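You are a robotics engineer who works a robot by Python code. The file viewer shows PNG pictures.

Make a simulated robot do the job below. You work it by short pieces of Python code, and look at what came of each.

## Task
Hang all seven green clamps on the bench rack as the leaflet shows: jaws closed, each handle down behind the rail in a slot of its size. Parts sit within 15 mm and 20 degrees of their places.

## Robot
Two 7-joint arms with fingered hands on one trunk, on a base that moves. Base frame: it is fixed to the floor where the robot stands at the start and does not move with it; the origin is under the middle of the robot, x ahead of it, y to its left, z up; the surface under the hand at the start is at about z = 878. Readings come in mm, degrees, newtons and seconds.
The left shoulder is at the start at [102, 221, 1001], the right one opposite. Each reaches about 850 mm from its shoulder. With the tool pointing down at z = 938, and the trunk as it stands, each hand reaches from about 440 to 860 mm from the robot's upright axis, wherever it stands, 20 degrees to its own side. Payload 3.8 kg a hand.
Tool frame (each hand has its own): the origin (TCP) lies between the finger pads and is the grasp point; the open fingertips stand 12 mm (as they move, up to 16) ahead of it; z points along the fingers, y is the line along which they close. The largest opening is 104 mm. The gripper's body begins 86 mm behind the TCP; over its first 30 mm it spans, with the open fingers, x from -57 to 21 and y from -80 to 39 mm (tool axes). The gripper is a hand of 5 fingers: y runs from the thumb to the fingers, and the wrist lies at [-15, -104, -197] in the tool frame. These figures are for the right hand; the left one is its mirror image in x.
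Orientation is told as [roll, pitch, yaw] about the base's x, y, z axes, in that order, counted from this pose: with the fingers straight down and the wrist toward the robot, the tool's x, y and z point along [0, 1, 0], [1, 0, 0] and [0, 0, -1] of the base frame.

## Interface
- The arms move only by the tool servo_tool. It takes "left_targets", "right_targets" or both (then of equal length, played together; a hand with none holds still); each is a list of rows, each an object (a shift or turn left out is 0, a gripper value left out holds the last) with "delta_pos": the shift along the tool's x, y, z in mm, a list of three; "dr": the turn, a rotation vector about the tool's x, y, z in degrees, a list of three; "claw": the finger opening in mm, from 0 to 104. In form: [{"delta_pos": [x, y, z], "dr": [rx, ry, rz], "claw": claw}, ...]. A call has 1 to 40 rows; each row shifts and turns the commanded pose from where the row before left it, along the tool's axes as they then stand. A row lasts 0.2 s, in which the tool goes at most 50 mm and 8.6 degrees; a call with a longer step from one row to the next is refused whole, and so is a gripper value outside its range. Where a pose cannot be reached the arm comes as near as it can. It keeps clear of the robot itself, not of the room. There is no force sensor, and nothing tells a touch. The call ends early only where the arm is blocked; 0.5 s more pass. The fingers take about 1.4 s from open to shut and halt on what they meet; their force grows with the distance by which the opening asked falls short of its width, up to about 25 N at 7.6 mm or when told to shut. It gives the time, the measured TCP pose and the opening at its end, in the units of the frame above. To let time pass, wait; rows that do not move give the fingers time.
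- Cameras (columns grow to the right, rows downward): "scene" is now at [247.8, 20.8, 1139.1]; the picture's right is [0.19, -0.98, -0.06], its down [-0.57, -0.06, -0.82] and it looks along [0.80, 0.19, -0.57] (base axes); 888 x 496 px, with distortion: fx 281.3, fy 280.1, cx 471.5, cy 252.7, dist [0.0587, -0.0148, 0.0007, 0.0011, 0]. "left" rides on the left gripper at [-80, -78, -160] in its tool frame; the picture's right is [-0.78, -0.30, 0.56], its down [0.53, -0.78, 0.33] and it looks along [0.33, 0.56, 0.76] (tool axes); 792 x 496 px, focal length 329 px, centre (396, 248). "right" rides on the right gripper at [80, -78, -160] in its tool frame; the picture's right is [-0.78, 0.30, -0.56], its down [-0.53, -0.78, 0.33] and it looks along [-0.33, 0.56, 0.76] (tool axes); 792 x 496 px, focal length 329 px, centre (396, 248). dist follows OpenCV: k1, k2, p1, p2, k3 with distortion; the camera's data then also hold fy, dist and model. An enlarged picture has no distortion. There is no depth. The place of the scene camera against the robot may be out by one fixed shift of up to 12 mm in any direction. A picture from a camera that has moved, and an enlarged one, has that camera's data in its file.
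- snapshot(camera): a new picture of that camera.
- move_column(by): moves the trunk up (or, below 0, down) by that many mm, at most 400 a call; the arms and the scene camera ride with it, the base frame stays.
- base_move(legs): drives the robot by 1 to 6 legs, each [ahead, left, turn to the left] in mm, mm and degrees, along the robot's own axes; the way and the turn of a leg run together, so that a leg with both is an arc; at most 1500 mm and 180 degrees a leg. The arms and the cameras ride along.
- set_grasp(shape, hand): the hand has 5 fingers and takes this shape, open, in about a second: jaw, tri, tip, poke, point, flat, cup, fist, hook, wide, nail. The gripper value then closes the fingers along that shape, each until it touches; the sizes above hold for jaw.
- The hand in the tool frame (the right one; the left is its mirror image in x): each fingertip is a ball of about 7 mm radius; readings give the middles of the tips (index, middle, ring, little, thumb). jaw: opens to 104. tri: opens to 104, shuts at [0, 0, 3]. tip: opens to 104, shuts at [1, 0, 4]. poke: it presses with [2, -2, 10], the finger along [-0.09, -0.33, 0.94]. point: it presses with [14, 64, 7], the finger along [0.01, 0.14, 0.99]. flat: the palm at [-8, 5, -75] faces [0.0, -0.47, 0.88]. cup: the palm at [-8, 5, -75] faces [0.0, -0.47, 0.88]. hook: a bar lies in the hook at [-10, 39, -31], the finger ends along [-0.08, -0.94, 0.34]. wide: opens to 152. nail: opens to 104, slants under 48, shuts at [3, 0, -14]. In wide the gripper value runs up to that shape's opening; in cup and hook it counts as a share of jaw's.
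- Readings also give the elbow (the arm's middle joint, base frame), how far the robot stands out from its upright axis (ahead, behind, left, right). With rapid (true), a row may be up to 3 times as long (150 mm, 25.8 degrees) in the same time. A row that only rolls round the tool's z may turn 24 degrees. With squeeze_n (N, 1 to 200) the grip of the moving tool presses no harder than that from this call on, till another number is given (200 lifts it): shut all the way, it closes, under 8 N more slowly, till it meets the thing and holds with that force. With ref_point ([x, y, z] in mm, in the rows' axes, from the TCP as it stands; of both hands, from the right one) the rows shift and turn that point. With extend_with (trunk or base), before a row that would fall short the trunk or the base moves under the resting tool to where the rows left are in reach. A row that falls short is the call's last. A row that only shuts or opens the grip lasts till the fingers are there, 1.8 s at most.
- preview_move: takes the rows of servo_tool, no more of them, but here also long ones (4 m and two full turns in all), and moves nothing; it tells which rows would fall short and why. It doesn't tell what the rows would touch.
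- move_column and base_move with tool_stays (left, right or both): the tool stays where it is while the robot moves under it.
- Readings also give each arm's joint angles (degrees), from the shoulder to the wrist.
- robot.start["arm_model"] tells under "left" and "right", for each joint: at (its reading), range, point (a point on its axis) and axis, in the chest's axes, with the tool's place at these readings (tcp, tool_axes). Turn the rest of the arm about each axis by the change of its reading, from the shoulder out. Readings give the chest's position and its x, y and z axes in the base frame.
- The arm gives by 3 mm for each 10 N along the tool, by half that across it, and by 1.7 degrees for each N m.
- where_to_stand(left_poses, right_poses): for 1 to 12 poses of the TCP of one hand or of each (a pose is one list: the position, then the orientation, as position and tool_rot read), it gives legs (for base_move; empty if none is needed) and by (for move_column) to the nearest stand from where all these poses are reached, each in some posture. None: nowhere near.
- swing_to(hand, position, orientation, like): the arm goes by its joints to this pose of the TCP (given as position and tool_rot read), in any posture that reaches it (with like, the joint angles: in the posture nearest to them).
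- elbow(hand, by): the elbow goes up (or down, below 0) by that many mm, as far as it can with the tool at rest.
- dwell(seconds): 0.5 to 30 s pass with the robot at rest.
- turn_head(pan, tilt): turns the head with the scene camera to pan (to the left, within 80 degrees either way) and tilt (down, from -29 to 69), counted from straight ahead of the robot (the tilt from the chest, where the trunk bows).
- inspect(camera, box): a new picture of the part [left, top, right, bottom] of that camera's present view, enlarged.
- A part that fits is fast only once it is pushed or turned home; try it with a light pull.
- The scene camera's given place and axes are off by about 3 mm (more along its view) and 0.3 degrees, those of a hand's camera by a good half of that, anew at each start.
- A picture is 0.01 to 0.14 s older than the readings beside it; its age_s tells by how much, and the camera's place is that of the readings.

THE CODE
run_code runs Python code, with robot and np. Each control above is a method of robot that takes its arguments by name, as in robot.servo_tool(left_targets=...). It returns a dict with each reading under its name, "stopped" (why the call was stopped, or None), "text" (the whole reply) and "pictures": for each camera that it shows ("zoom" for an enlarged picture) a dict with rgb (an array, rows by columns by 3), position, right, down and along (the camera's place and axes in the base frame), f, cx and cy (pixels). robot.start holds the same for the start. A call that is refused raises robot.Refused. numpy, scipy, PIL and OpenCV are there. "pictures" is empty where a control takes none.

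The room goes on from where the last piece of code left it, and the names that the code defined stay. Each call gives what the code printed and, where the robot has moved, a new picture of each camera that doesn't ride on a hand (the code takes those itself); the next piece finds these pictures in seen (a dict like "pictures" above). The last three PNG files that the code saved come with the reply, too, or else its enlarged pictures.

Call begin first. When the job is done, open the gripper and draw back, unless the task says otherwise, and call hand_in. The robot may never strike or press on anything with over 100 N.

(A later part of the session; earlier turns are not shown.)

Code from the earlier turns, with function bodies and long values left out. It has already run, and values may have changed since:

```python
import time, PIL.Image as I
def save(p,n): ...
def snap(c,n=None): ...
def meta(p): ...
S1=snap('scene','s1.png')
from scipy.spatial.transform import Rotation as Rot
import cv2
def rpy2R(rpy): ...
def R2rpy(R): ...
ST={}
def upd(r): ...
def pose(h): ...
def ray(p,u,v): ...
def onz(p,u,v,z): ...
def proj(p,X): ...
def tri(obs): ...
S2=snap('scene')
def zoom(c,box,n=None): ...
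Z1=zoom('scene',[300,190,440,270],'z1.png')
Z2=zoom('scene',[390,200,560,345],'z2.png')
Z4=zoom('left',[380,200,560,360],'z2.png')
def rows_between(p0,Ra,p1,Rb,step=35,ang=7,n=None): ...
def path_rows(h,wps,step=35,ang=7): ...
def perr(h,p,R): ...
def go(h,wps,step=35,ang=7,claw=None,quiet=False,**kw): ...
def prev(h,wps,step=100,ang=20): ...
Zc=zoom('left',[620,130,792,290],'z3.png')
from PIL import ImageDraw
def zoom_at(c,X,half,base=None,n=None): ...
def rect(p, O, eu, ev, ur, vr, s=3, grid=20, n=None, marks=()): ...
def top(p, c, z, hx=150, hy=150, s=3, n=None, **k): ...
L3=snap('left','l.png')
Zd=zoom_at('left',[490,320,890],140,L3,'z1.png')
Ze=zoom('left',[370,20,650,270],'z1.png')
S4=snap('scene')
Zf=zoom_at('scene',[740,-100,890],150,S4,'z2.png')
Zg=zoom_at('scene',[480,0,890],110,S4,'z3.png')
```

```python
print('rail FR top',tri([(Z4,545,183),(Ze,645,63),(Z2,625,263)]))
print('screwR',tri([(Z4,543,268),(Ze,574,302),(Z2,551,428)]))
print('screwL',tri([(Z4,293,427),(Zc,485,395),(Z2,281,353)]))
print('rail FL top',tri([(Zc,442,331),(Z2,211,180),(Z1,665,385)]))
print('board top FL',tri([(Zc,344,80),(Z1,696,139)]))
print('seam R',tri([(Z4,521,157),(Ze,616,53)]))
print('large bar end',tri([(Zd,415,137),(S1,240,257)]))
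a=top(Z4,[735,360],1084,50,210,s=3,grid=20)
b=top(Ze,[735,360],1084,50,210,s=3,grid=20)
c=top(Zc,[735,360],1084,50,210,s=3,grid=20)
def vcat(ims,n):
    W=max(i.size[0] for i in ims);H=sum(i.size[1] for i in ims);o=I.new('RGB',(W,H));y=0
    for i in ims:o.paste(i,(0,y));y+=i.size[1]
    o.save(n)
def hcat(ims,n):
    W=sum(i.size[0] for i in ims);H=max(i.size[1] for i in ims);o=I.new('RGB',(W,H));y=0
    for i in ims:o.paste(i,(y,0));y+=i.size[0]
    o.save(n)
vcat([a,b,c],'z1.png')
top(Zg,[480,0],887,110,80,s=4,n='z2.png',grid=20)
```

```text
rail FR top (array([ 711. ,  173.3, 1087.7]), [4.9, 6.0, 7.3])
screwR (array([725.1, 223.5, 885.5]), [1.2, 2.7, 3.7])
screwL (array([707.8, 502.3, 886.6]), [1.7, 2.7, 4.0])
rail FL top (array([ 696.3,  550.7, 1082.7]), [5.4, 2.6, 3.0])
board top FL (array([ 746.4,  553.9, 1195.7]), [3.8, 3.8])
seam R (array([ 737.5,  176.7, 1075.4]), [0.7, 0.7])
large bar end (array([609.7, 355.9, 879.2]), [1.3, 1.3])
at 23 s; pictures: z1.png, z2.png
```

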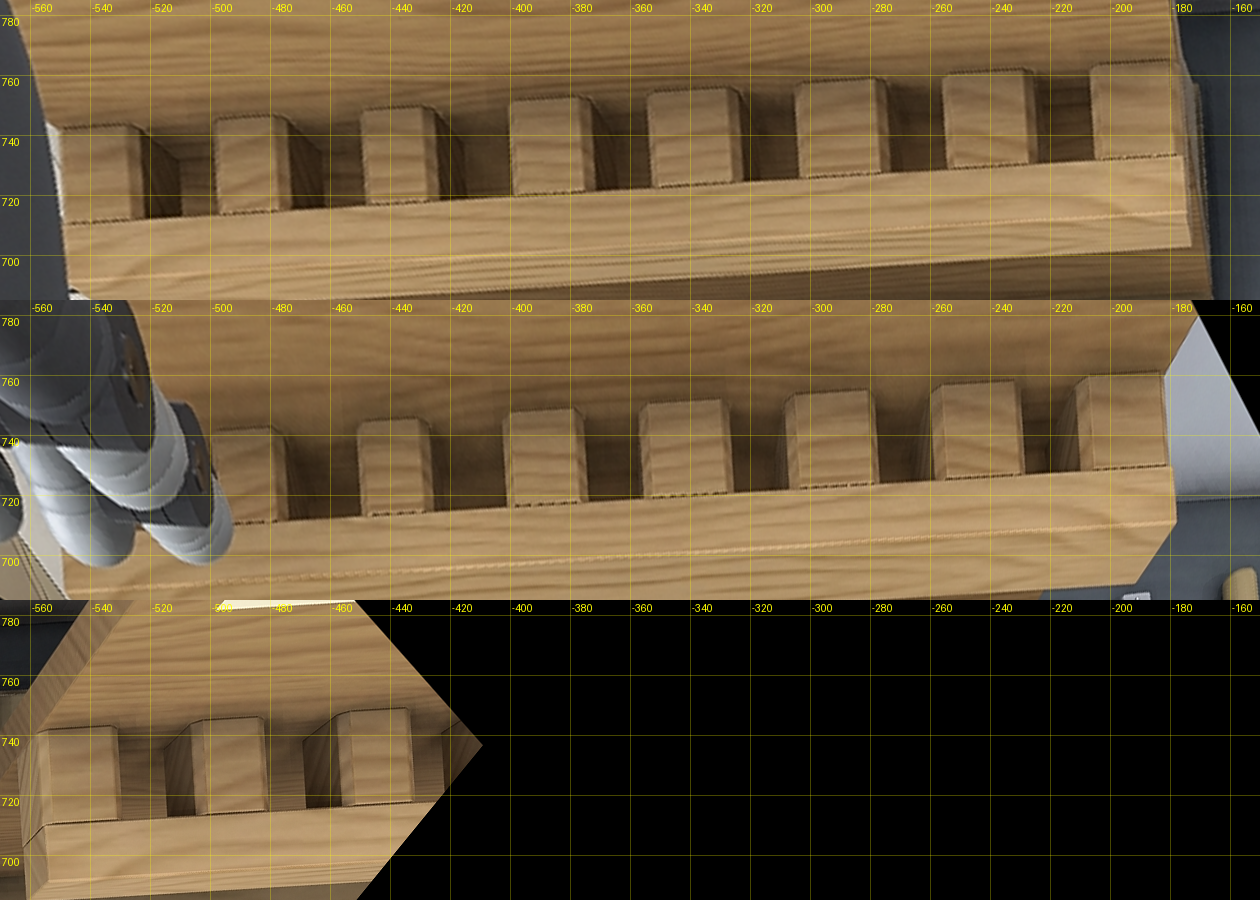

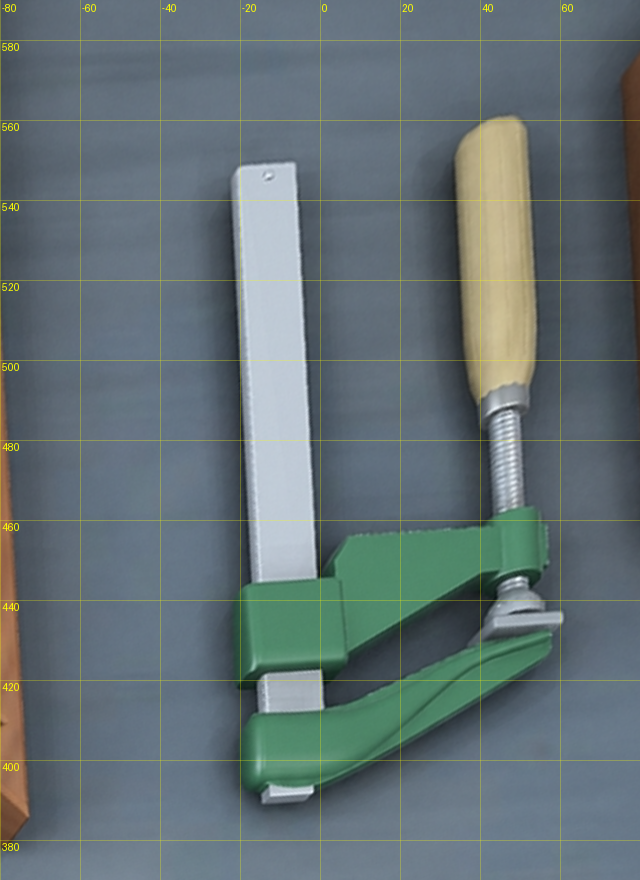

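```python
go('left',[([450,600,1330],rpy2R([0,0,0]))])
go('right',[([430,200,1330],rpy2R([0,0,90]))])
upd(robot.turn_head(pan=-15,tilt=20))
def grip(h,c,**k):
    r=upd(robot.servo_tool(**{h+'_targets':[{'claw':c}]},**k)); print(h,'gap',ST[h+'_finger_gap'],ST[h+'_fingertips']); return r
ims=[]
for sh in ['jaw','tri','tip']:
    upd(robot.set_grasp(shape=sh,hand='right'))
    print(sh,ST['right_fingertips'])
    grip('right',30)
    p,R=pose('right')
    z=zoom_at('scene',p+[0,-20,60],[20,110,100])
    ims.append(rect(z,p,R[:,1],-R[:,2],(-110,80),(-30,170),s=2.4))
hcat(ims,'z1.png')
```

```text
left at [ 451.   601.5 1330.5] [ 0.1 -0.2  0.1] err [1.  1.5 0.5] [ 0.1 -0.2  0.1] gap 103.4 q [ 83.4  65.6 -54.6 115.5  72.4 -92.1  44. ]
right at [ 453.5  135.9 1519.5] [ 0.   0.  33.8] err [ 23.5 -64.1 189.5] [  0.    0.  -56.2] gap 103.5 q [ 111.6   45.3  -57.8   80.4  -85.4  102.  -172.3]
jaw [[6.2, 57.9, 3.5], [-11.4, 59.1, 4.0], [-28.6, 58.4, 0.2], [-43.0, 57.8, -18.8], [0.0, -59.1, 1.7]]
right gap 28.7 [[6.3, 20.5, 3.8], [-10.5, 20.7, 3.9], [-27.0, 23.2, 0.6], [-42.3, 23.6, -12.2], [0.1, -19.7, 1.9]]
tri [[9.1, 58.3, 2.7], [-8.7, 58.3, 4.1], [-25.3, -8.2, -50.5], [-37.1, -9.4, -58.9], [-0.1, -57.8, 2.4]]
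right gap 29.9 [[9.0, 22.6, 4.3], [-10.0, 20.8, 4.3], [-25.2, -6.5, -54.5], [-35.8, -8.1, -62.4], [0.0, -22.9, 3.0]]
tip [[0.5, 58.2, 2.6], [-8.7, -3.2, -42.4], [-25.2, -6.5, -54.5], [-35.8, -8.1, -62.4], [-0.6, -58.3, 0.9]]
right gap 29.2 [[0.5, 20.6, 2.9], [-8.9, -3.9, -46.4], [-25.2, -6.5, -54.5], [-35.8, -8.1, -62.4], [0.2, -21.8, 2.8]]
at 36 s; pictures: scene, z1.png
```

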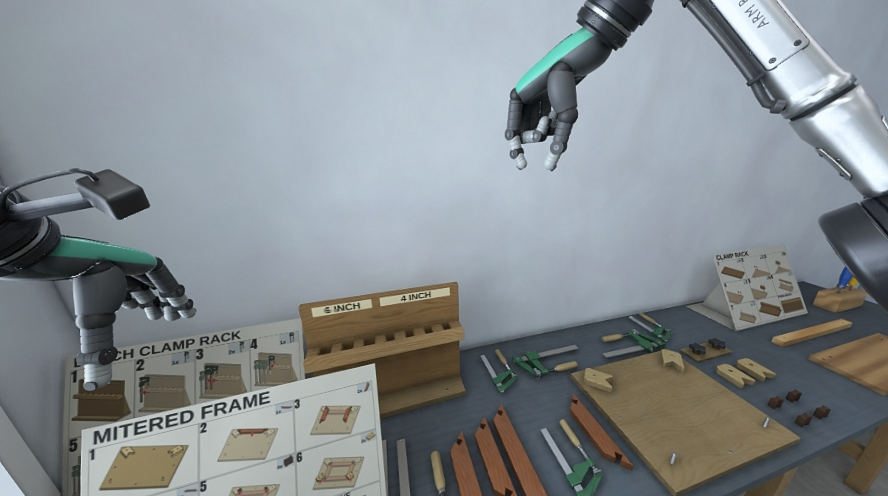

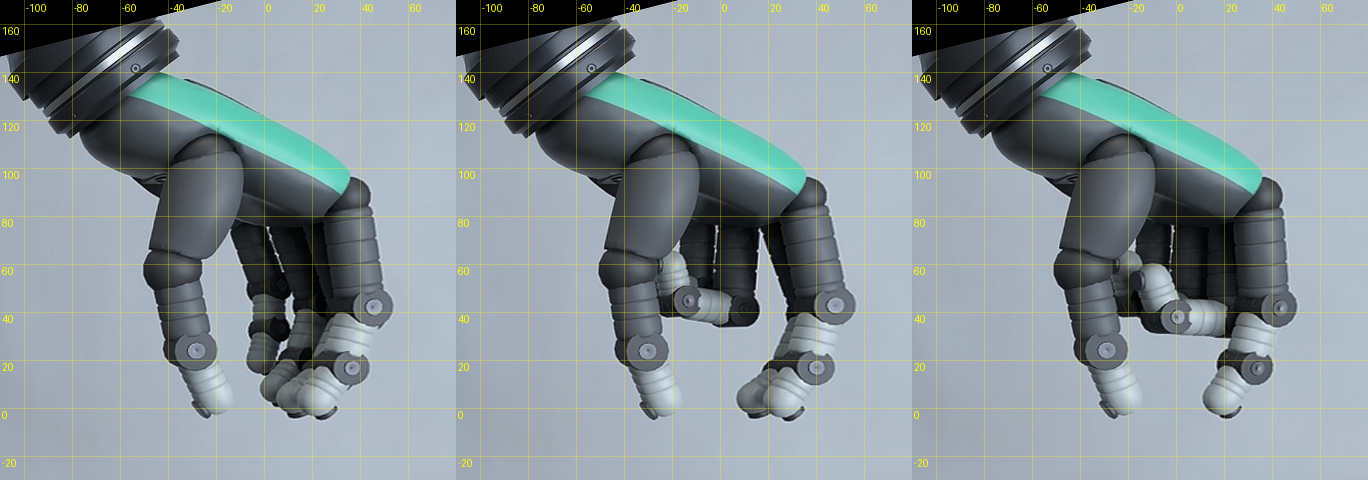

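```python
AM=robot.start['arm_model']
from scipy.optimize import least_squares
def chest(): return np.array(ST['chest position'],float),np.array(ST['chest axes'],float).T
def fk(h,q,ch=None,full=False):
    m=AM[h];R=np.eye(3);t=np.zeros(3);pts=[]
    for i in range(7):
        pt=np.array(m['point'][i]);ax=np.array(m['axis'][i]);ax=ax/np.linalg.norm(ax)
        pts.append(R@pt+t)
        Ri=Rot.from_rotvec(ax*np.radians(q[i]-m['at'][i])).as_matrix()
        t=t+R@(pt-Ri@pt);R=R@Ri
    p=R@np.array(m['tcp'])+t;Rt=R@np.array(m['tool_axes']).T
    c,Rc=ch or chest()
    if full: return c+Rc@p,Rc@Rt,[c+Rc@x for x in pts]
    return c+Rc@p,Rc@Rt
def ik(h,p,R,q0,ch=None,w=0.02):
    rg=np.array(AM[h]['range']);q0=np.clip(np.array(q0,float),rg[:,0]+3.1,rg[:,1]-3.1)
    def f(q):
        a,Ra=fk(h,q,ch);return np.r_[a-p,3*np.degrees(Rot.from_matrix(Ra@R.T).as_rotvec()),w*(q-q0)]
    s=least_squares(f,q0,bounds=(rg[:,0]+3,rg[:,1]-3));return s.x,np.linalg.norm(s.fun[:6])
for h in ['left','right']:
    p,R,pts=fk(h,ST[h+'_joint angles'],full=True);print(p,ST[h+'_position'],R2rpy(R),pts[1],pts[3],pts[5])
print('legs',onz(S4,472,446,0),onz(S4,622,350,0),onz(S4,715,295,0),onz(S2,325,482,0))
print(ik('right',np.array([450,200,1400.]),rpy2R([0,0,90]),[110,45,-57,80,95,-100,-50]))
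S5=snap('scene')
Zh=zoom_at('scene',[810,-600,890],170,S5,'z1.png')
top(Zh,[810,-600],890,130,220,s=2.5,n='z2.png')
top(Zf,[770,-100],890,130,220,s=2.5,n='z3.png')
```

```text
[ 450.1  600.3 1330.5] [450.6, 600.6, 1329.4] [ 0.2 -0.2  0.1] [  -0.4  566.5 1370.2] [ 143.4  822.5 1370.8] [ 345.   614.5 1527.5]
[ 453.1  136.  1518.9] [453.5, 136.0, 1519.3] [-0.1  0.1 33.7] [   1.   124.3 1370.2] [ 203.7  -64.6 1466.9] [ 374.4   66.  1716.3]
legs [410.8 148.5   0. ] [ 475.8 -816.     0. ] [  526.7 -1674.1     0. ] [368.6 887.1   0. ]
(array([ 94.8,  40.6, -57.1,  78.7, 114.9, -99.7, -40.2]), np.float64(0.0025773371072397634))
at 36 s; pictures: z1.png, z2.png, z3.png
```

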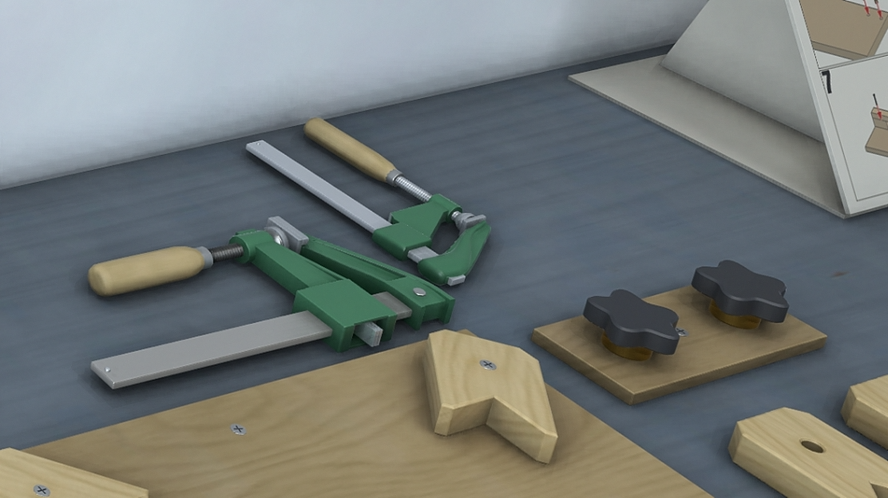

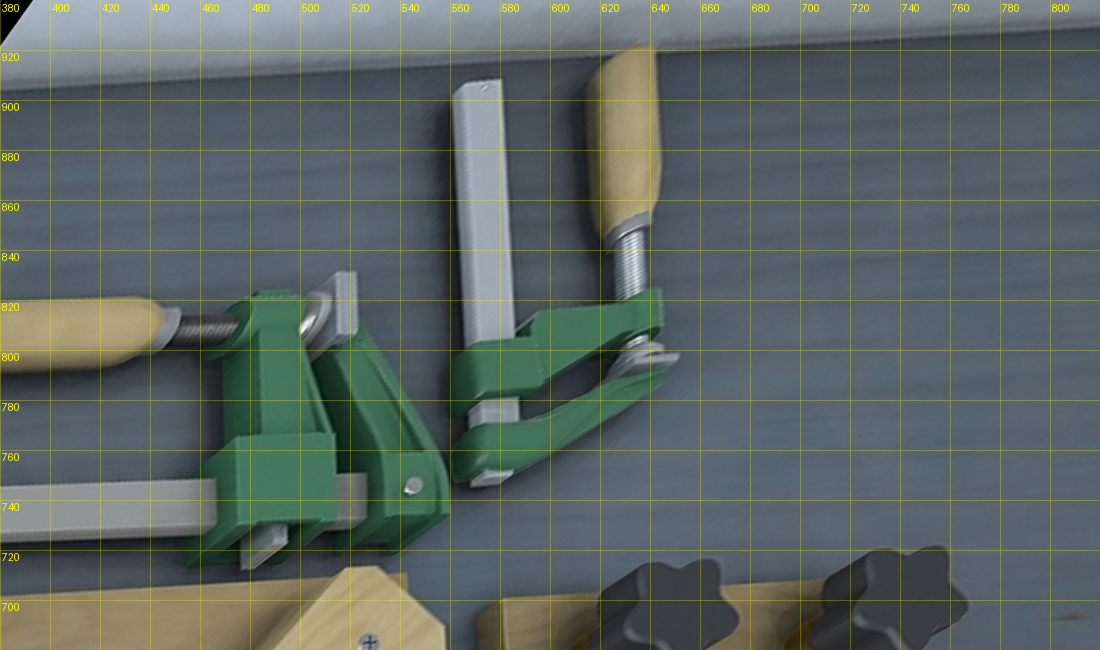

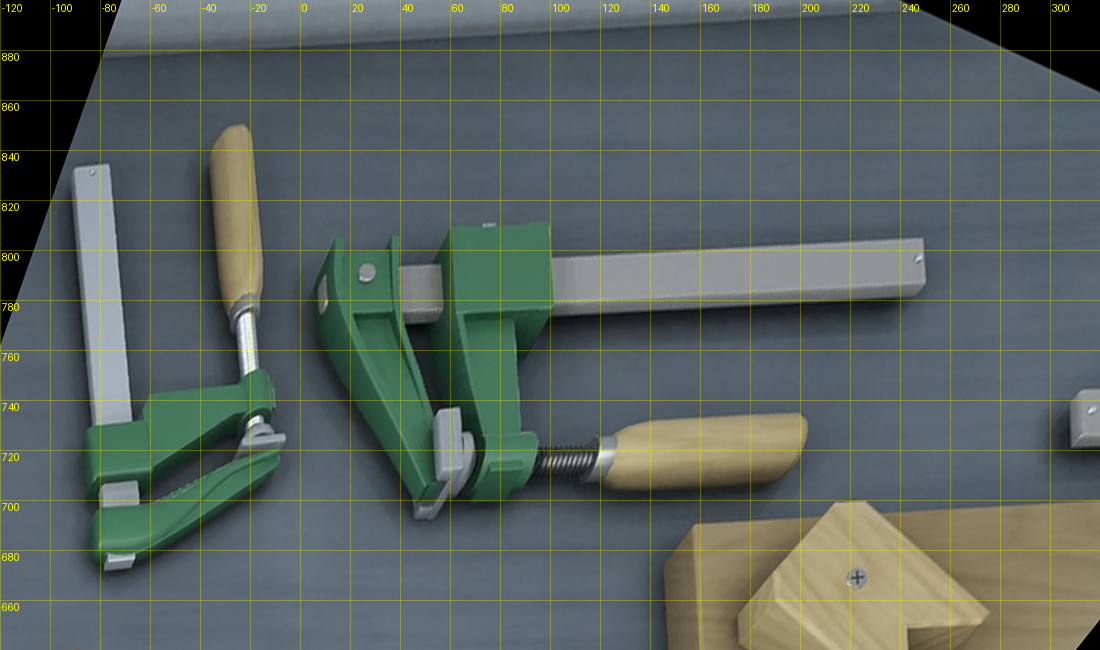

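```python
def swing(h,p,R,like=None):
    kw={} if like is None else {'like':[float(x) for x in like]}
    r=upd(robot.swing_to(hand=h,position=[float(x) for x in p],orientation=[float(x) for x in R2rpy(R)],**kw))
    print(h,'at',np.array(ST[h+'_position']),np.array(ST[h+'_tool_rot']),'q',np.array(ST[h+'_joint angles']));return r
upd(robot.set_grasp(shape='tri',hand='right'))
swing('right',[420,60,1430],rpy2R([0,0,60]),[95,40,-57,80,115,-100,-20])
```

```text
right at [ 420.5   60.3 1429.9] [-0.3  0.  60.1] q [124.6  67.  -90.5  88.7 123.9 -89.3 -28.9]
at 42 s; pictures: scene
```

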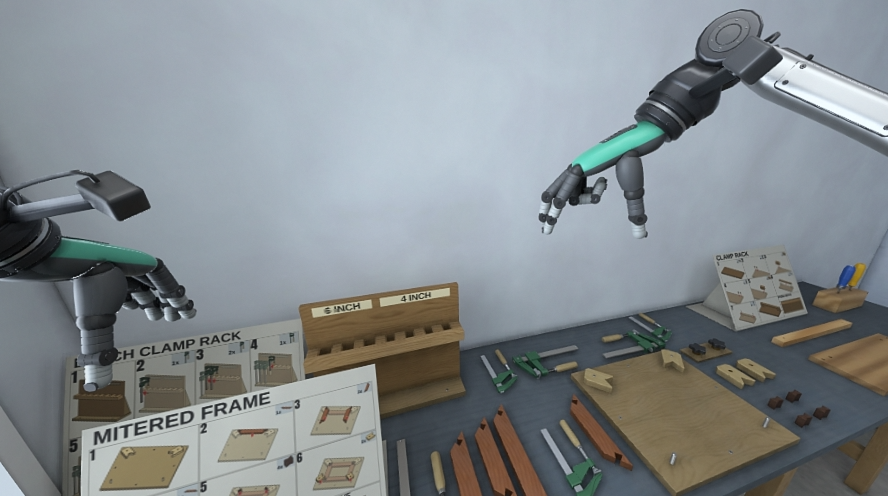

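```python
r=upd(robot.base_move(legs=[[25,-900,0]])); print(ST['robot x, y, heading'])
r=robot.where_to_stand(left_poses=[[735,-440,888,0,0,0],[735,-440,1050,0,0,0]]); print(r['text'])
upd(robot.turn_head(pan=0,tilt=35))
```

```text
[21.0, -570.9, 1.1]
legs: [[150.0, 0.0, 0.0]]
by: -100.0
at 52 s; pictures: scene
```

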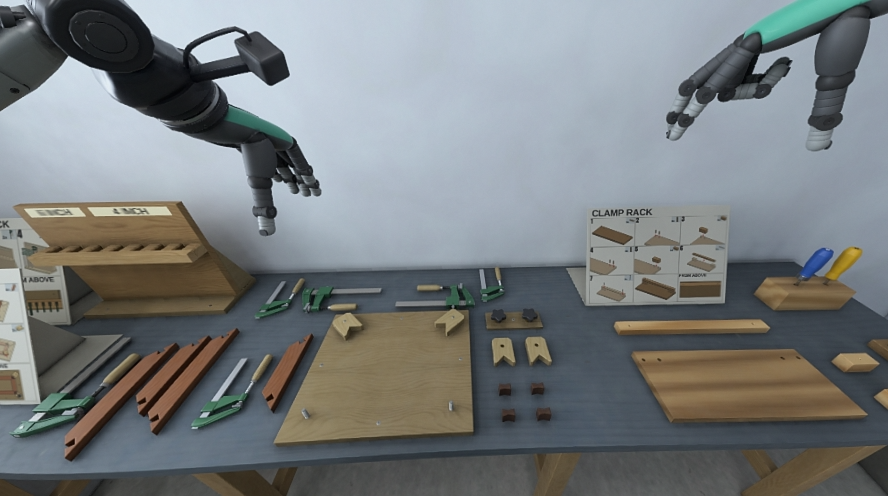

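```python
def info():
    for k in ['robot x, y, heading','trunk travel left (down, up)','chest position','chest axes','stands out','left_position','left_tool_rot','left_joint angles','left_elbow','right_position','right_tool_rot','right_joint angles','right_elbow']: print(k,ST[k])
upd(robot.move_column(by=-220)); info()
upd(robot.set_grasp(shape='tri',hand='left'))
prev('left',[([730,-380,1060],rpy2R([0,0,0])),([735,-440,888],None)])
```

```text
robot x, y, heading [21.0, -570.9, 1.1]
trunk travel left (down, up) [-221.0, 236.0]
chest position [36.8, -573.2, 1148.3]
chest axes [[0.9892, 0.0189, -0.145], [-0.0191, 0.9998, 0.0], [0.145, 0.0027, 0.9894]]
stands out [536.0, 320.0, 549.0, 547.0]
left_position [479.8, -309.8, 1112.4]
left_tool_rot [0.1, -0.5, 1.1]
left_joint angles [72.4, 61.1, -28.3, 123.0, 68.7, -104.9, 43.7]
left_elbow [218.3, -99.4, 1098.9]
right_position [456.7, -850.9, 1209.8]
right_tool_rot [-0.2, 0.0, 61.0]
right_joint angles [92.3, 62.6, -33.4, 96.2, 109.3, -106.5, -16.9]
right_elbow [234.2, -1042.1, 1153.2]
every row is in reach
left fingertips at the last pose, as now bent (base frame): [[792.0, -448.0, 884.0], [793.0, -431.0, 883.0], [727.0, -415.0, 941.0], [725.0, -403.0, 947.0], [674.0, -439.0, 885.0]]
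at 58 s; pictures: scene
```

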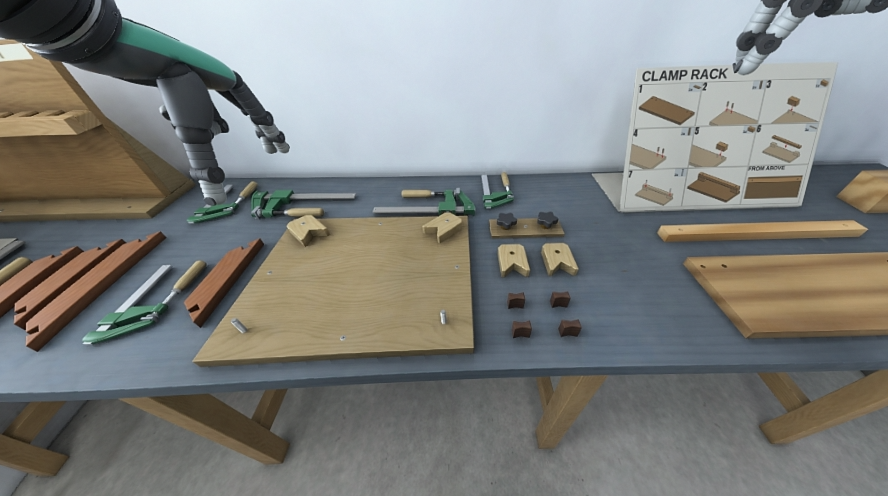

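```python
S6=snap('scene')
Zs=zoom_at('scene',[770,-450,890],[60,130,15],S6,'z1.png')
go('left',[([730,-340,1080],rpy2R([0,0,0]))],claw=40)
L4=snap('left')
Zl=zoom_at('left',[770,-450,890],[60,130,15],L4,'z2.png')
top(Zl,[770,-450],890,80,140,s=4,n='z3.png',grid=10)
```

```text
left at [ 729.2 -341.  1080.9] [ 0.3  0.4 -0.2] err [-0.8 -1.   0.9] [ 0.3  0.4 -0.2] gap 40.0 q [ 91.2  24.8 -45.9  58.6  46.8 -85.3  18.5]
at 64 s; pictures: scene, z1.png, z2.png, z3.png
```

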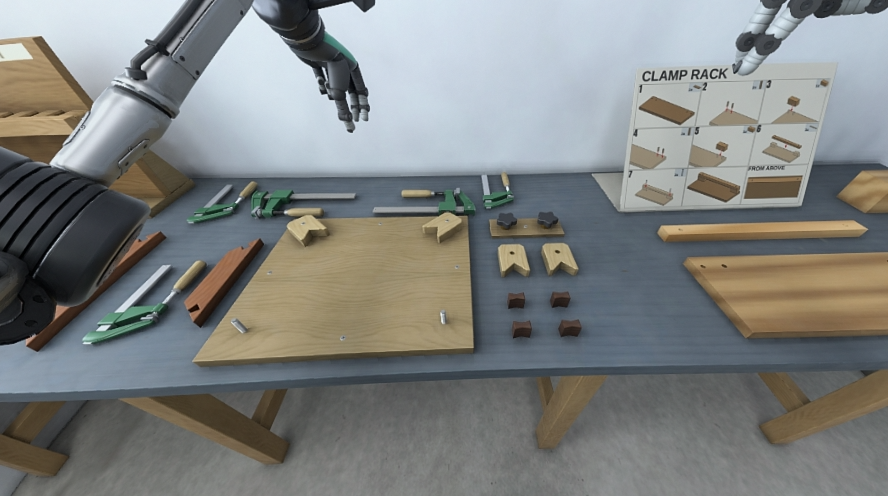

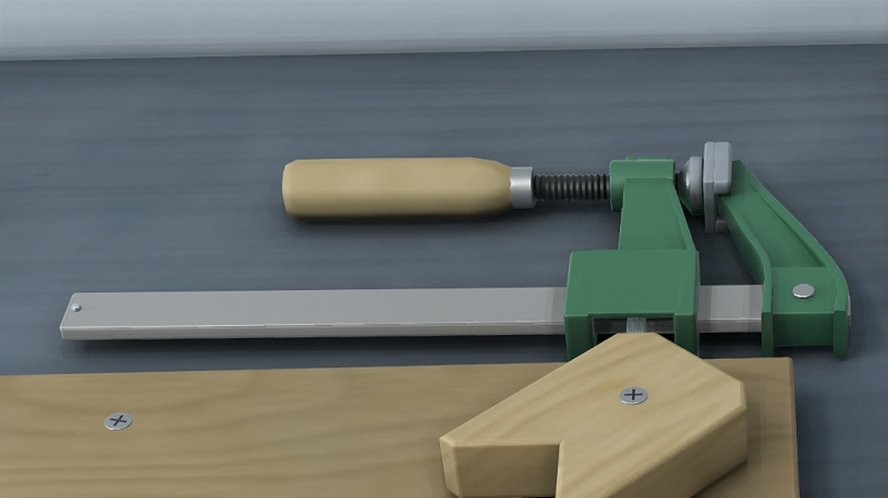

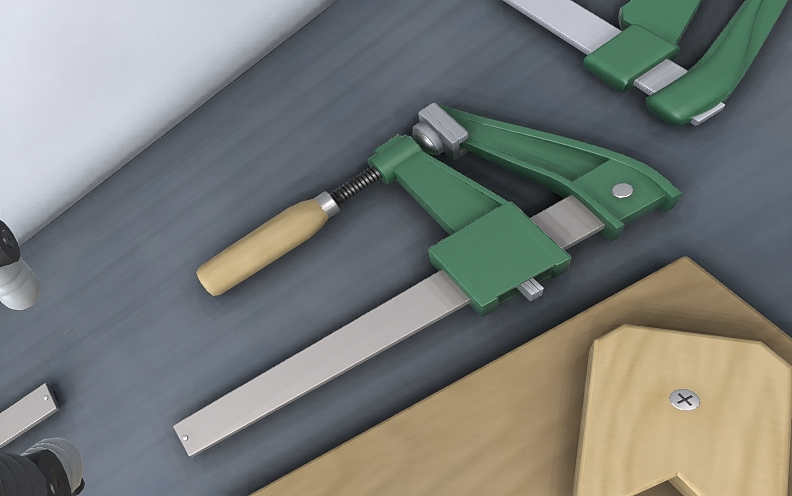

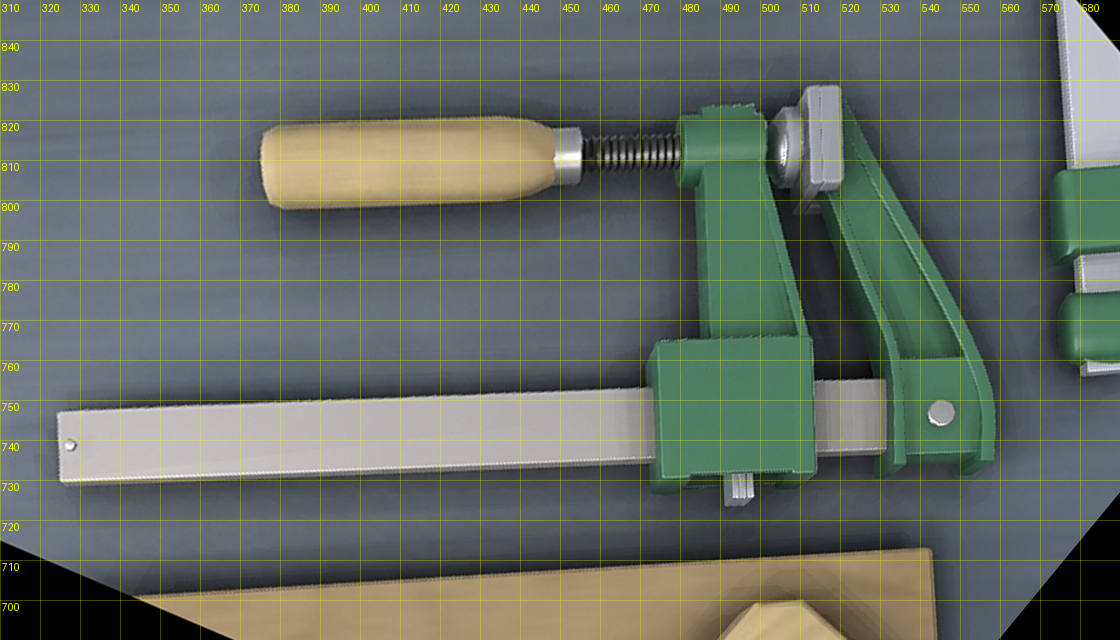

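```python
go('left',[([760,-520,1060],rpy2R([0,0,-25]))])
L5=snap('left','l.png')
Zm=zoom_at('left',[770,-450,890],[60,130,15],L5,'z2.png')
```

```text
left at [ 761.9 -522.6 1058.5] [ -0.1   0.  -25.1] err [ 1.9 -2.6 -1.5] [-0.1  0.  -0.1] gap 39.9 q [101.8  -3.8 -46.6  20.1  54.2 -69.9  -7.3]
at 68 s; pictures: scene, l.png, z2.png
```

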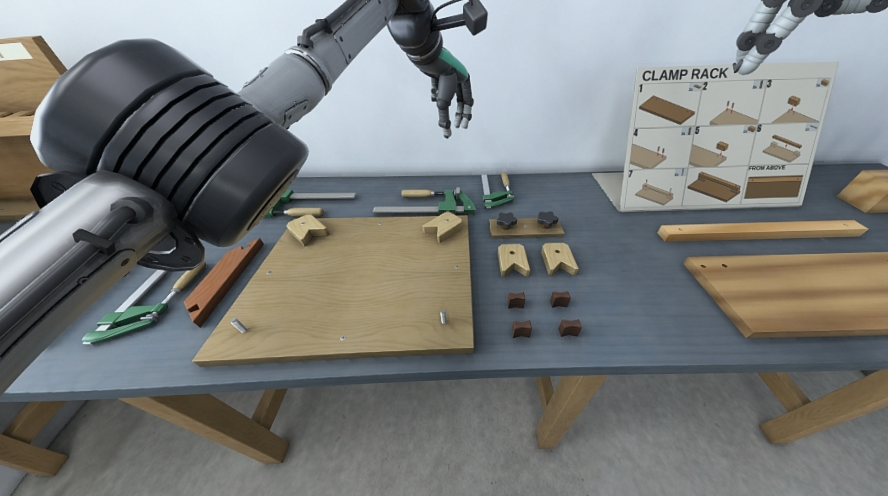

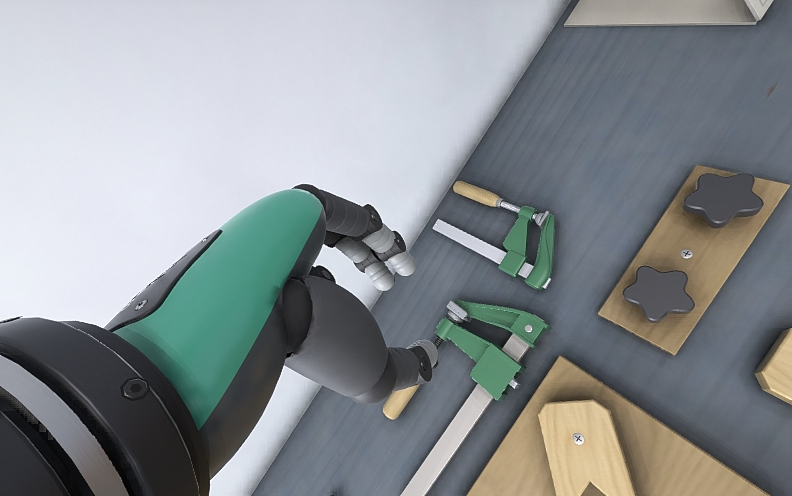

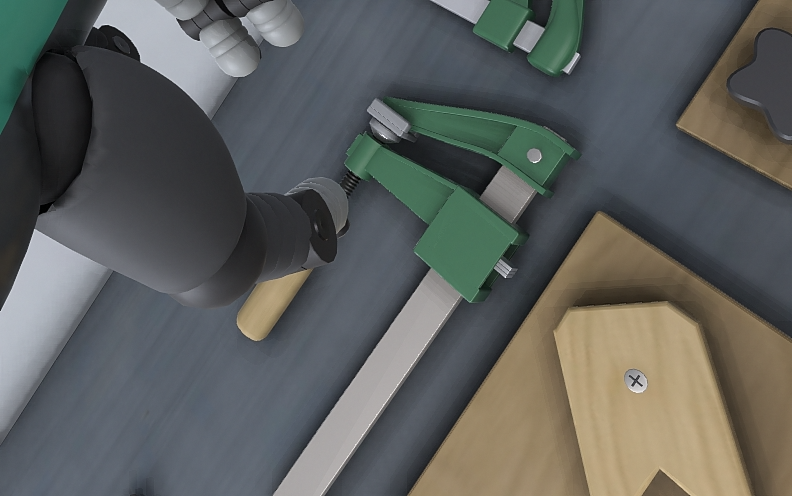

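```python
F={'rivet':[(Zl,622,190),(Zm,534,156),(Zs,803,290)],
'camscrew':[(Zl,685,399),(Zm,636,380),(Zs,633,395)],
'boardcorner':[(Zl,687,257),(Zm,599,211),(Zs,792,358)],
'blk_in_low':[(Zl,430,249),(Zm,415,250),(Zs,570,252)],
'blk_in_up':[(Zl,510,202),(Zm,460,187),(Zs,698,251)],
'blk_out_low':[(Zl,481,309),(Zm,471,303),(Zs,565,316)],
'blk_out_up':[(Zl,570,259),(Zm,519,232),(Zs,697,315)],
'handle_tip':[(Zl,205,283),(Zm,248,330),(Zs,285,190)],
}
for k,o in F.items():
    X,e=tri(o[:2]);X3,e3=tri(o);oo,d=ray(*o[2]);v=X-oo
    print(k,X,e,X3,e3,'scene resid',v-d*(v@d))
print('pin',tri([(Zl,185,437),(Zs,76,308)]))
```

```text
rivet [ 749.9 -549.8  877.2] [0.5, 0.5] [ 747.7 -549.6  887.7] [3.3, 1.2, 3.1] scene resid [-5.2  2.2 -7.6]
camscrew [ 667.1 -505.4  898. ] [0.6, 0.6] [ 667.2 -505.9  907.9] [2.9, 1.5, 2.1] scene resid [-5.7  1.6 -7.3]
boardcorner [ 714.4 -547.4  876.2] [0.3, 0.3] [ 713.2 -547.2  887.2] [3.4, 1.1, 3.1] scene resid [-5.8  2.2 -7.9]
blk_in_low [ 767.1 -476.5  878.9] [0.5, 0.5] [ 764.1 -477.6  890.2] [2.8, 1.9, 1.8] scene resid [-5.2  1.1 -7.6]
blk_in_up [ 768.4 -515.4  878.5] [0.6, 0.6] [ 765.5 -516.1  889.8] [3.5, 1.5, 3.2] scene resid [-5.4  2.8 -7.9]
blk_out_low [ 732.5 -476.7  876.6] [0.1, 0.1] [ 730.3 -478.4  889.4] [3.7, 1.5, 2.8] scene resid [-6.5  2.8 -8.7]
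blk_out_up [ 734.7 -516.9  875.9] [0.0, 0.0] [ 732.6 -517.6  888.5] [3.9, 1.1, 3.3] scene resid [-6.4  2.8 -8.8]
handle_tip [ 815.  -375.1  873.8] [0.3, 0.3] [ 811.5 -378.   882.6] [1.9, 1.7, 1.1] scene resid [-3.8  1.4 -5.5]
pin (array([ 740.4, -327.4,  885.2]), [1.0, 1.0])
at 68 s; pictures: none, as the robot has not moved
```

```python
TG={'camR':np.array([667.1,-505.4,898.]),'camL':onz(S6,305,228,908)+[-5,2,-8],'insB':onz(S6,380,224,887)+[-5,2,-8],'insL':onz(S6,269,272,887)+[-5,2,-8],'insR':onz(S6,457,268,887)+[-5,2,-8],'insF':onz(S6,343,338,887)+[-5,2,-8]}
print(TG)
def find_screw(c,base,X,half=17):
    uv=proj(base,X)[0];H,W=base['rgb'].shape[:2]
    dist=(X-base['position'])@base['along']
    if dist<50: return None
    r=max(half*base['f']/dist,12)
    if not(r<uv[0]<W-r and r<uv[1]<H-r): return None
    z=zoom(c,[uv[0]-r,uv[1]-r,uv[0]+r,uv[1]+r])
    im=cv2.GaussianBlur(z['rgb'],(0,0),2).astype(float)
    m=((im[...,0]-im[...,2])/(im.sum(2)/3+5)<0.17).astype('u1')
    m=cv2.morphologyEx(m,cv2.MORPH_CLOSE,np.ones((7,7),'u1'))
    cs,_=cv2.findContours(m,cv2.RETR_EXTERNAL,cv2.CHAIN_APPROX_NONE);best=None
    h,w=m.shape;s=z['f']/dist
    for k in cs:
        x,y,ww,hh=cv2.boundingRect(k)
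        if x<2 or y<2 or x+ww>w-2 or y+hh>h-2: continue
        d=max(ww,hh)/s
        if not 6<d<16: continue
        M=cv2.moments(cv2.convexHull(k))
        if M['m00']<1: continue
        best=(M['m10']/M['m00'],M['m01']/M['m00'],d)
    if best is None: return None
    return z,best[0],best[1]
OBS=[];TH=[]
def collect(c):
    base=snap(c);got=[]
    for k,X in TG.items():
        o=find_screw(c,base,X)
        if o:
            OBS.append((c,k,{a:b for a,b in o[0].items() if a!='rgb'},o[1],o[2]));got.append(k)
            im=I.fromarray(o[0]['rgb']);d=ImageDraw.Draw(im);d.ellipse([o[1]-8,o[2]-8,o[1]+8,o[2]+8],fill='red');TH.append(im.resize((100,int(100*im.size[1]/im.size[0]))))
    print(c,got)
collect('left');collect('scene')
for p,rpy in [([680,-330,1080],[0,0,0]),([560,-400,1080],[0,0,-20]),([520,-250,1100],[0,-15,-40]),([620,-200,1080],[0,0,-70]),([600,-250,1150],[0,0,0])]:
    go('left',[(p,rpy2R(rpy))],quiet=True);upd(robot.dwell(seconds=0.5));collect('left')
hcat(TH[:14],'z1.png');hcat(TH[-14:],'z2.png')
```

```text
{'camR': array([ 667.1, -505.4,  898. ]), 'camL': array([ 631.3, -218.5,  900. ]), 'insB': array([ 675.4, -354.1,  879. ]), 'insL': array([ 528.3, -192. ,  879. ]), 'insR': array([ 543.8, -532.6,  879. ]), 'insF': array([ 397.2, -371.1,  879. ])}
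left ['camR']
scene ['camR', 'camL', 'insB', 'insL', 'insR', 'insF']
left ['camR', 'insB']
left ['camR', 'camL', 'insB', 'insR']
left ['camR', 'insB', 'insL', 'insR', 'insF']
left ['camR', 'insB', 'insL', 'insR', 'insF']
left ['camR', 'camL', 'insB', 'insL']
at 92 s; pictures: scene, z1.png, z2.png
```

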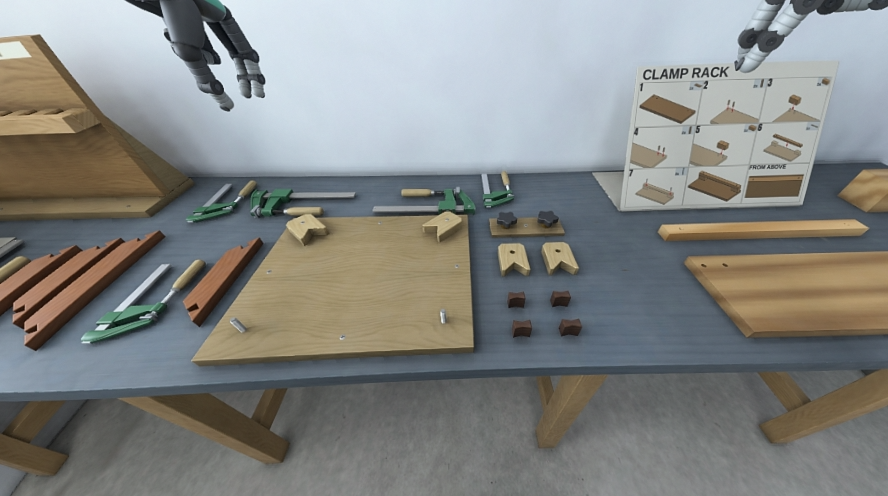

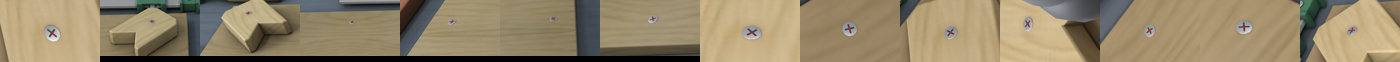

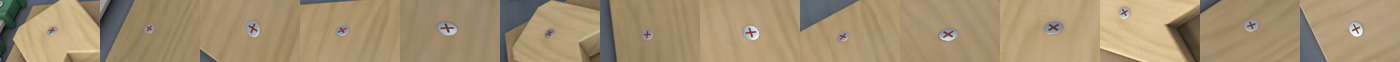

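```python
for k in TG:
    o=[(p,u,v) for c,kk,p,u,v in OBS if kk==k and c=='left']
    if len(o)>1:
        TG[k],e=tri(o);print(k,TG[k],e)
go('left',[([480,-180,1200],rpy2R([0,0,-20]))],quiet=True)
for p,rpy in [([560,-620,1120],[0,0,70]),([640,-520,1080],[0,0,45]),([520,-500,1080],[0,0,20]),([480,-560,1120],[15,-15,50]),([600,-650,1150],[0,0,10])]:
    go('right',[(p,rpy2R(rpy))],quiet=True);upd(robot.dwell(seconds=0.5));collect('right')
go('right',[([460,-850,1210],rpy2R([0,0,60]))])
for pan,tilt in [(30,35),(50,20),(-20,25),(20,55)]:
    upd(robot.turn_head(pan=pan,tilt=tilt));upd(robot.dwell(seconds=0.5));collect('scene')
```

```text
camR [ 666.9 -505.5  899.1] [0.4, 0.7, 0.8, 0.7, 1.4, 1.8]
camL [ 648.  -207.8  900.1] [1.4, 1.4]
insB [ 678.2 -354.8  878.5] [1.0, 1.2, 1.1, 1.5, 1.9]
insL [ 529.  -193.2  874.4] [1.2, 1.5, 0.7]
insR [ 548.6 -533.   878.4] [0.6, 0.9, 0.8]
insF [ 398.3 -372.2  876.8] [1.1, 1.1]
right ['camR', 'camL', 'insB', 'insL', 'insR', 'insF']
right ['camR', 'camL', 'insB', 'insL', 'insR']
right ['camR', 'camL', 'insB', 'insL', 'insR', 'insF']
right ['camL', 'insB', 'insL', 'insR', 'insF']
right ['camR', 'insB', 'insR']
right at [ 457.5 -850.  1209.2] [ 0.1 -0.2 59.9] err [-2.5  0.  -0.8] [ 0.2 -0.  -0.1] gap 96.9 q [  90.3   63.   -32.1   97.5  108.8 -105.7  -15.8]
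scene ['camR', 'camL', 'insB', 'insL', 'insR', 'insF']
scene ['camR', 'camL', 'insB', 'insL', 'insR', 'insF']
scene ['camR', 'camL', 'insB', 'insL', 'insR']
scene ['camR', 'camL', 'insB', 'insL', 'insR', 'insF']
at 133 s; pictures: scene, 205_zoom.png, 206_zoom.png, 207_zoom.png
```

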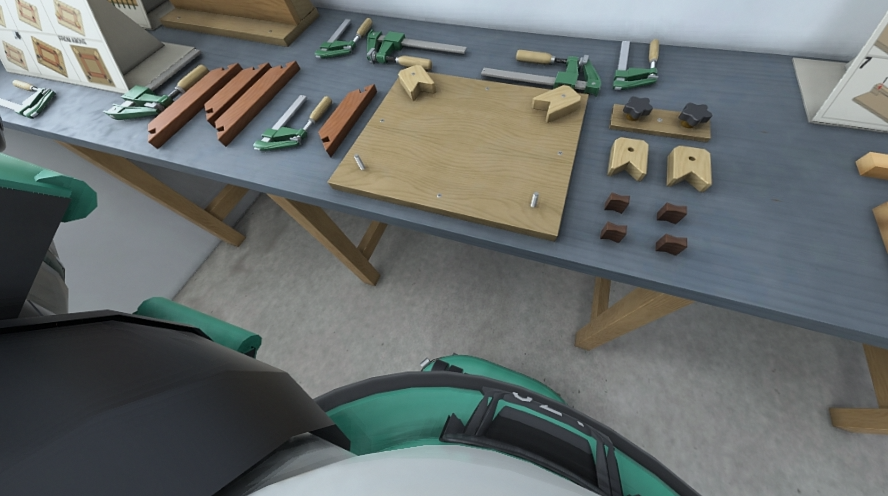

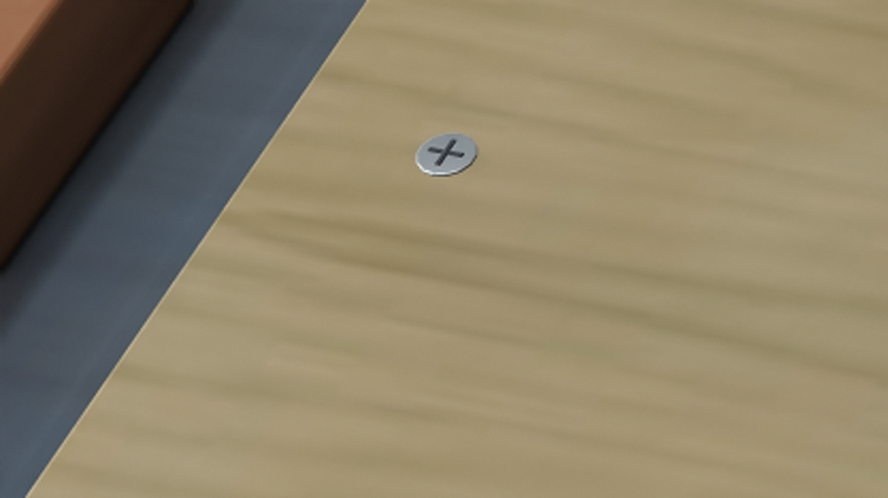

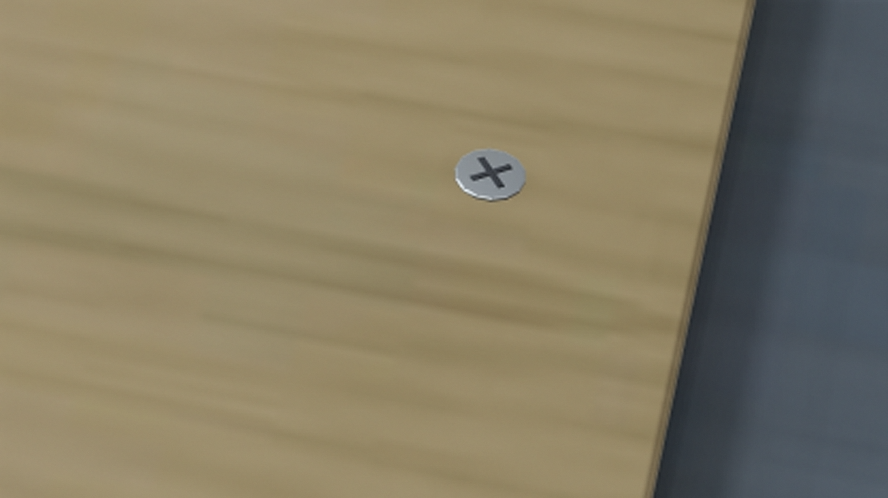

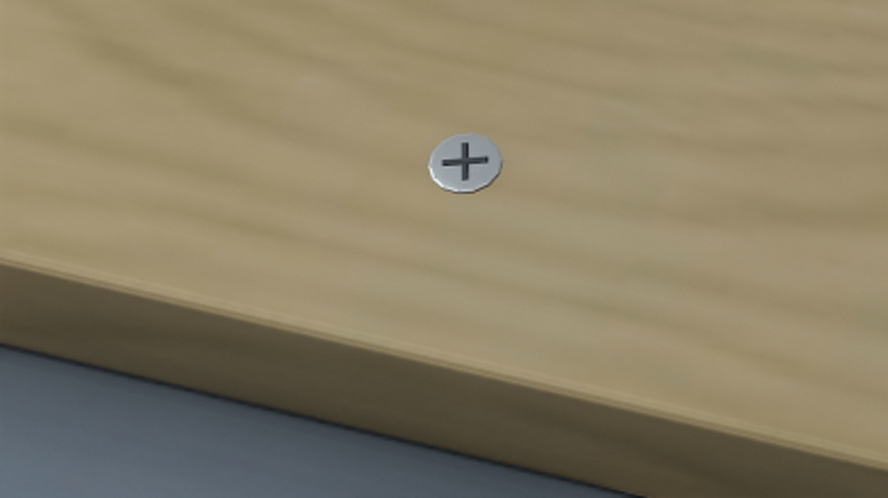

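```python
CAL={c:np.zeros(6) for c in ['left','right','scene']};CAL['shift']=np.zeros(3)
def corr(p,c,cal=None):
    cal=cal or CAL;q=dict(p);Rc=np.stack([p['right'],p['down'],p['along']],1)
    q['position']=np.array(p['position'])+Rc@cal[c][:3]+(cal['shift'] if c=='scene' else 0)
    R2=Rc@Rot.from_rotvec(np.radians(cal[c][3:])).as_matrix()
    q['right'],q['down'],q['along']=R2.T;return q
keys=list(TG)
def unpack(x): return {'left':x[0:6],'right':x[6:12],'scene':x[12:18],'shift':x[18:21]},{k:x[21+3*i:24+3*i] for i,k in enumerate(keys)}
def res(x):
    cal,T=unpack(x);r=[]
    for c,k,p,u,v in OBS:
        o,d=ray(corr(p,c,cal),u,v);w=T[k]-o;r+=list((w-d*(w@d))/0.7)
    r+=list(x[0:3]/1.7)+list(x[3:6]/.17)+list(x[6:9]/1.7)+list(x[9:12]/.17)+list(x[12:15]/3)+list(x[15:18]/.3)+list(x[18:21]/7)
    return np.array(r)
sol=least_squares(res,np.r_[np.zeros(21),np.concatenate([TG[k] for k in keys])],loss='soft_l1')
cal,T=unpack(sol.x)
with np.printoptions(precision=2): print(cal,T)
rr=res(sol.x)[:3*len(OBS)].reshape(-1,3)*.7
for (c,k,*_),e in zip(OBS,rr): print(c,k,e,end=' | ')
```

```text
{'left': array([-0.22, -2.06,  0.46, -0.12, -0.05,  0.19]), 'right': array([ 1.25,  0.2 , -0.76, -0.02,  0.18,  0.01]), 'scene': array([ 0.35,  2.4 ,  3.53,  0.  , -0.13, -0.03]), 'shift': array([-3.82,  0.13, -3.67])} {'camR': array([ 667.78, -505.82,  898.63]), 'camL': array([ 649.89, -206.95,  898.76]), 'insB': array([ 679.16, -355.06,  878.61]), 'insL': array([ 529.18, -193.97,  878.7 ]), 'insR': array([ 549.26, -533.19,  878.73]), 'insF': array([ 399.43, -372.17,  878.91])}
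left camR [-0.  -0.3 -0. ] | scene camR [-0.   0.  -0.1] | scene camL [ 0. -0. -0.] | scene insB [-0.  0. -0.] | scene insL [ 0.  -0.1 -0.1] | scene insR [-0.1 -0.  -0.1] | scene insF [-0.1 -0.1 -0.1] | left camR [ 0.3 -0.8  0.3] | left insB [ 0.6 -1.1 -0. ] | left camR [ 0.2 -0.4  0.2] | left camL [ 0.7 -1.  -0.4] | left insB [ 0.5 -0.7  0.1] | left insR [ 0.2 -0.3  0.1] | left camR [-0.   0.8 -0.7] | left insB [-0.5  1.  -0.7] | left insL [-0.6  0.3 -0.2] | left insR [-0.2  0.5 -0.5] | left insF [-0.2  0.6 -0.2] | left camR [-0.1 -0.4  0.3] | left insB [-0.1 -0.7  0.3] | left insL [ 0.5 -1.5  0.2] | left insR [ 0.1 -0.6  0.6] | left insF [ 0.4 -1.4  0.7] | left camR [-0.7  0.9 -0.7] | left camL [-1.   0.6 -0.1] | left insB [-0.8  1.  -0.3] | left insL [-0.7  0.4  0.1] | right camR [1.1 0.3 0.7] | right camL [ 0.6 -0.1  0.2] | right insB [0.9 0.1 0.5] | right insL [ 0.7 -0.1 -0. ] | right insR [1.  0.2 0.3] | right insF [ 0.6  0.  -0.1] | right camR [-0.2 -0.6 -0.1] | right camL [-0.1 -1.2 -1.1] | right insB [-0.2 -1.  -0.5] | right insL [ 0.1 -1.2 -1.1] | right insR [ 0.1 -0.8  0. ] | right camR [0.3 0.9 0. ] | right camL [0.1 0.8 0.6] | right insB [0.2 1.  0.4] | right insL [0.3 0.8 0.7] | right insR [ 0.1  0.8 -0.1] | right insF [-0.   0.8  0.2] | right camL [-0.5  0.4  0.1] | right insB [-0.3  0.3  0. ] | right insL [-0.5  0.3  0.1] | right insR [-0.2  0.2 -0. ] | right insF [-0.6  0.2  0.1] | right camR [-0.5 -0.2 -0.2] | right insB [-0.2 -0.2 -0.2] | right insR [-0.7 -0.1 -0.1] | scene camR [0. 0. 0.] | scene camL [0. 0. 0.] | scene insB [0. 0. 0.] | scene insL [-0. -0. -0.] | scene insR [-0.1 -0.  -0.1] | scene insF [ 0.  -0.1 -0. ] | scene camR [0.  0.1 0. ] | scene camL [0.1 0.  0.1] | scene insB [0.  0.1 0.1] | scene insL [ 0. -0.  0.] | scene insR [-0.  0. -0.]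 | scene insF [-0.  -0.1 -0. ] | scene camR [0.  0.1 0. ] | scene camL [ 0.1 -0.   0.1] | scene insB [0.  0.1 0.1] | scene insL [ 0.1 -0.   0.1] | scene insR [-0.   0.1 -0. ] | scene camR [0.  0.  0.1] | scene camL [-0.  0.  0.] | scene insB [0.  0.1 0.1] | scene insL [-0.1  0.  -0. ] | scene insR [-0.  -0.1 -0. ] | scene insF [-0.1 -0.2 -0.1] |
at 133 s; pictures: none, as the robot has not moved
```

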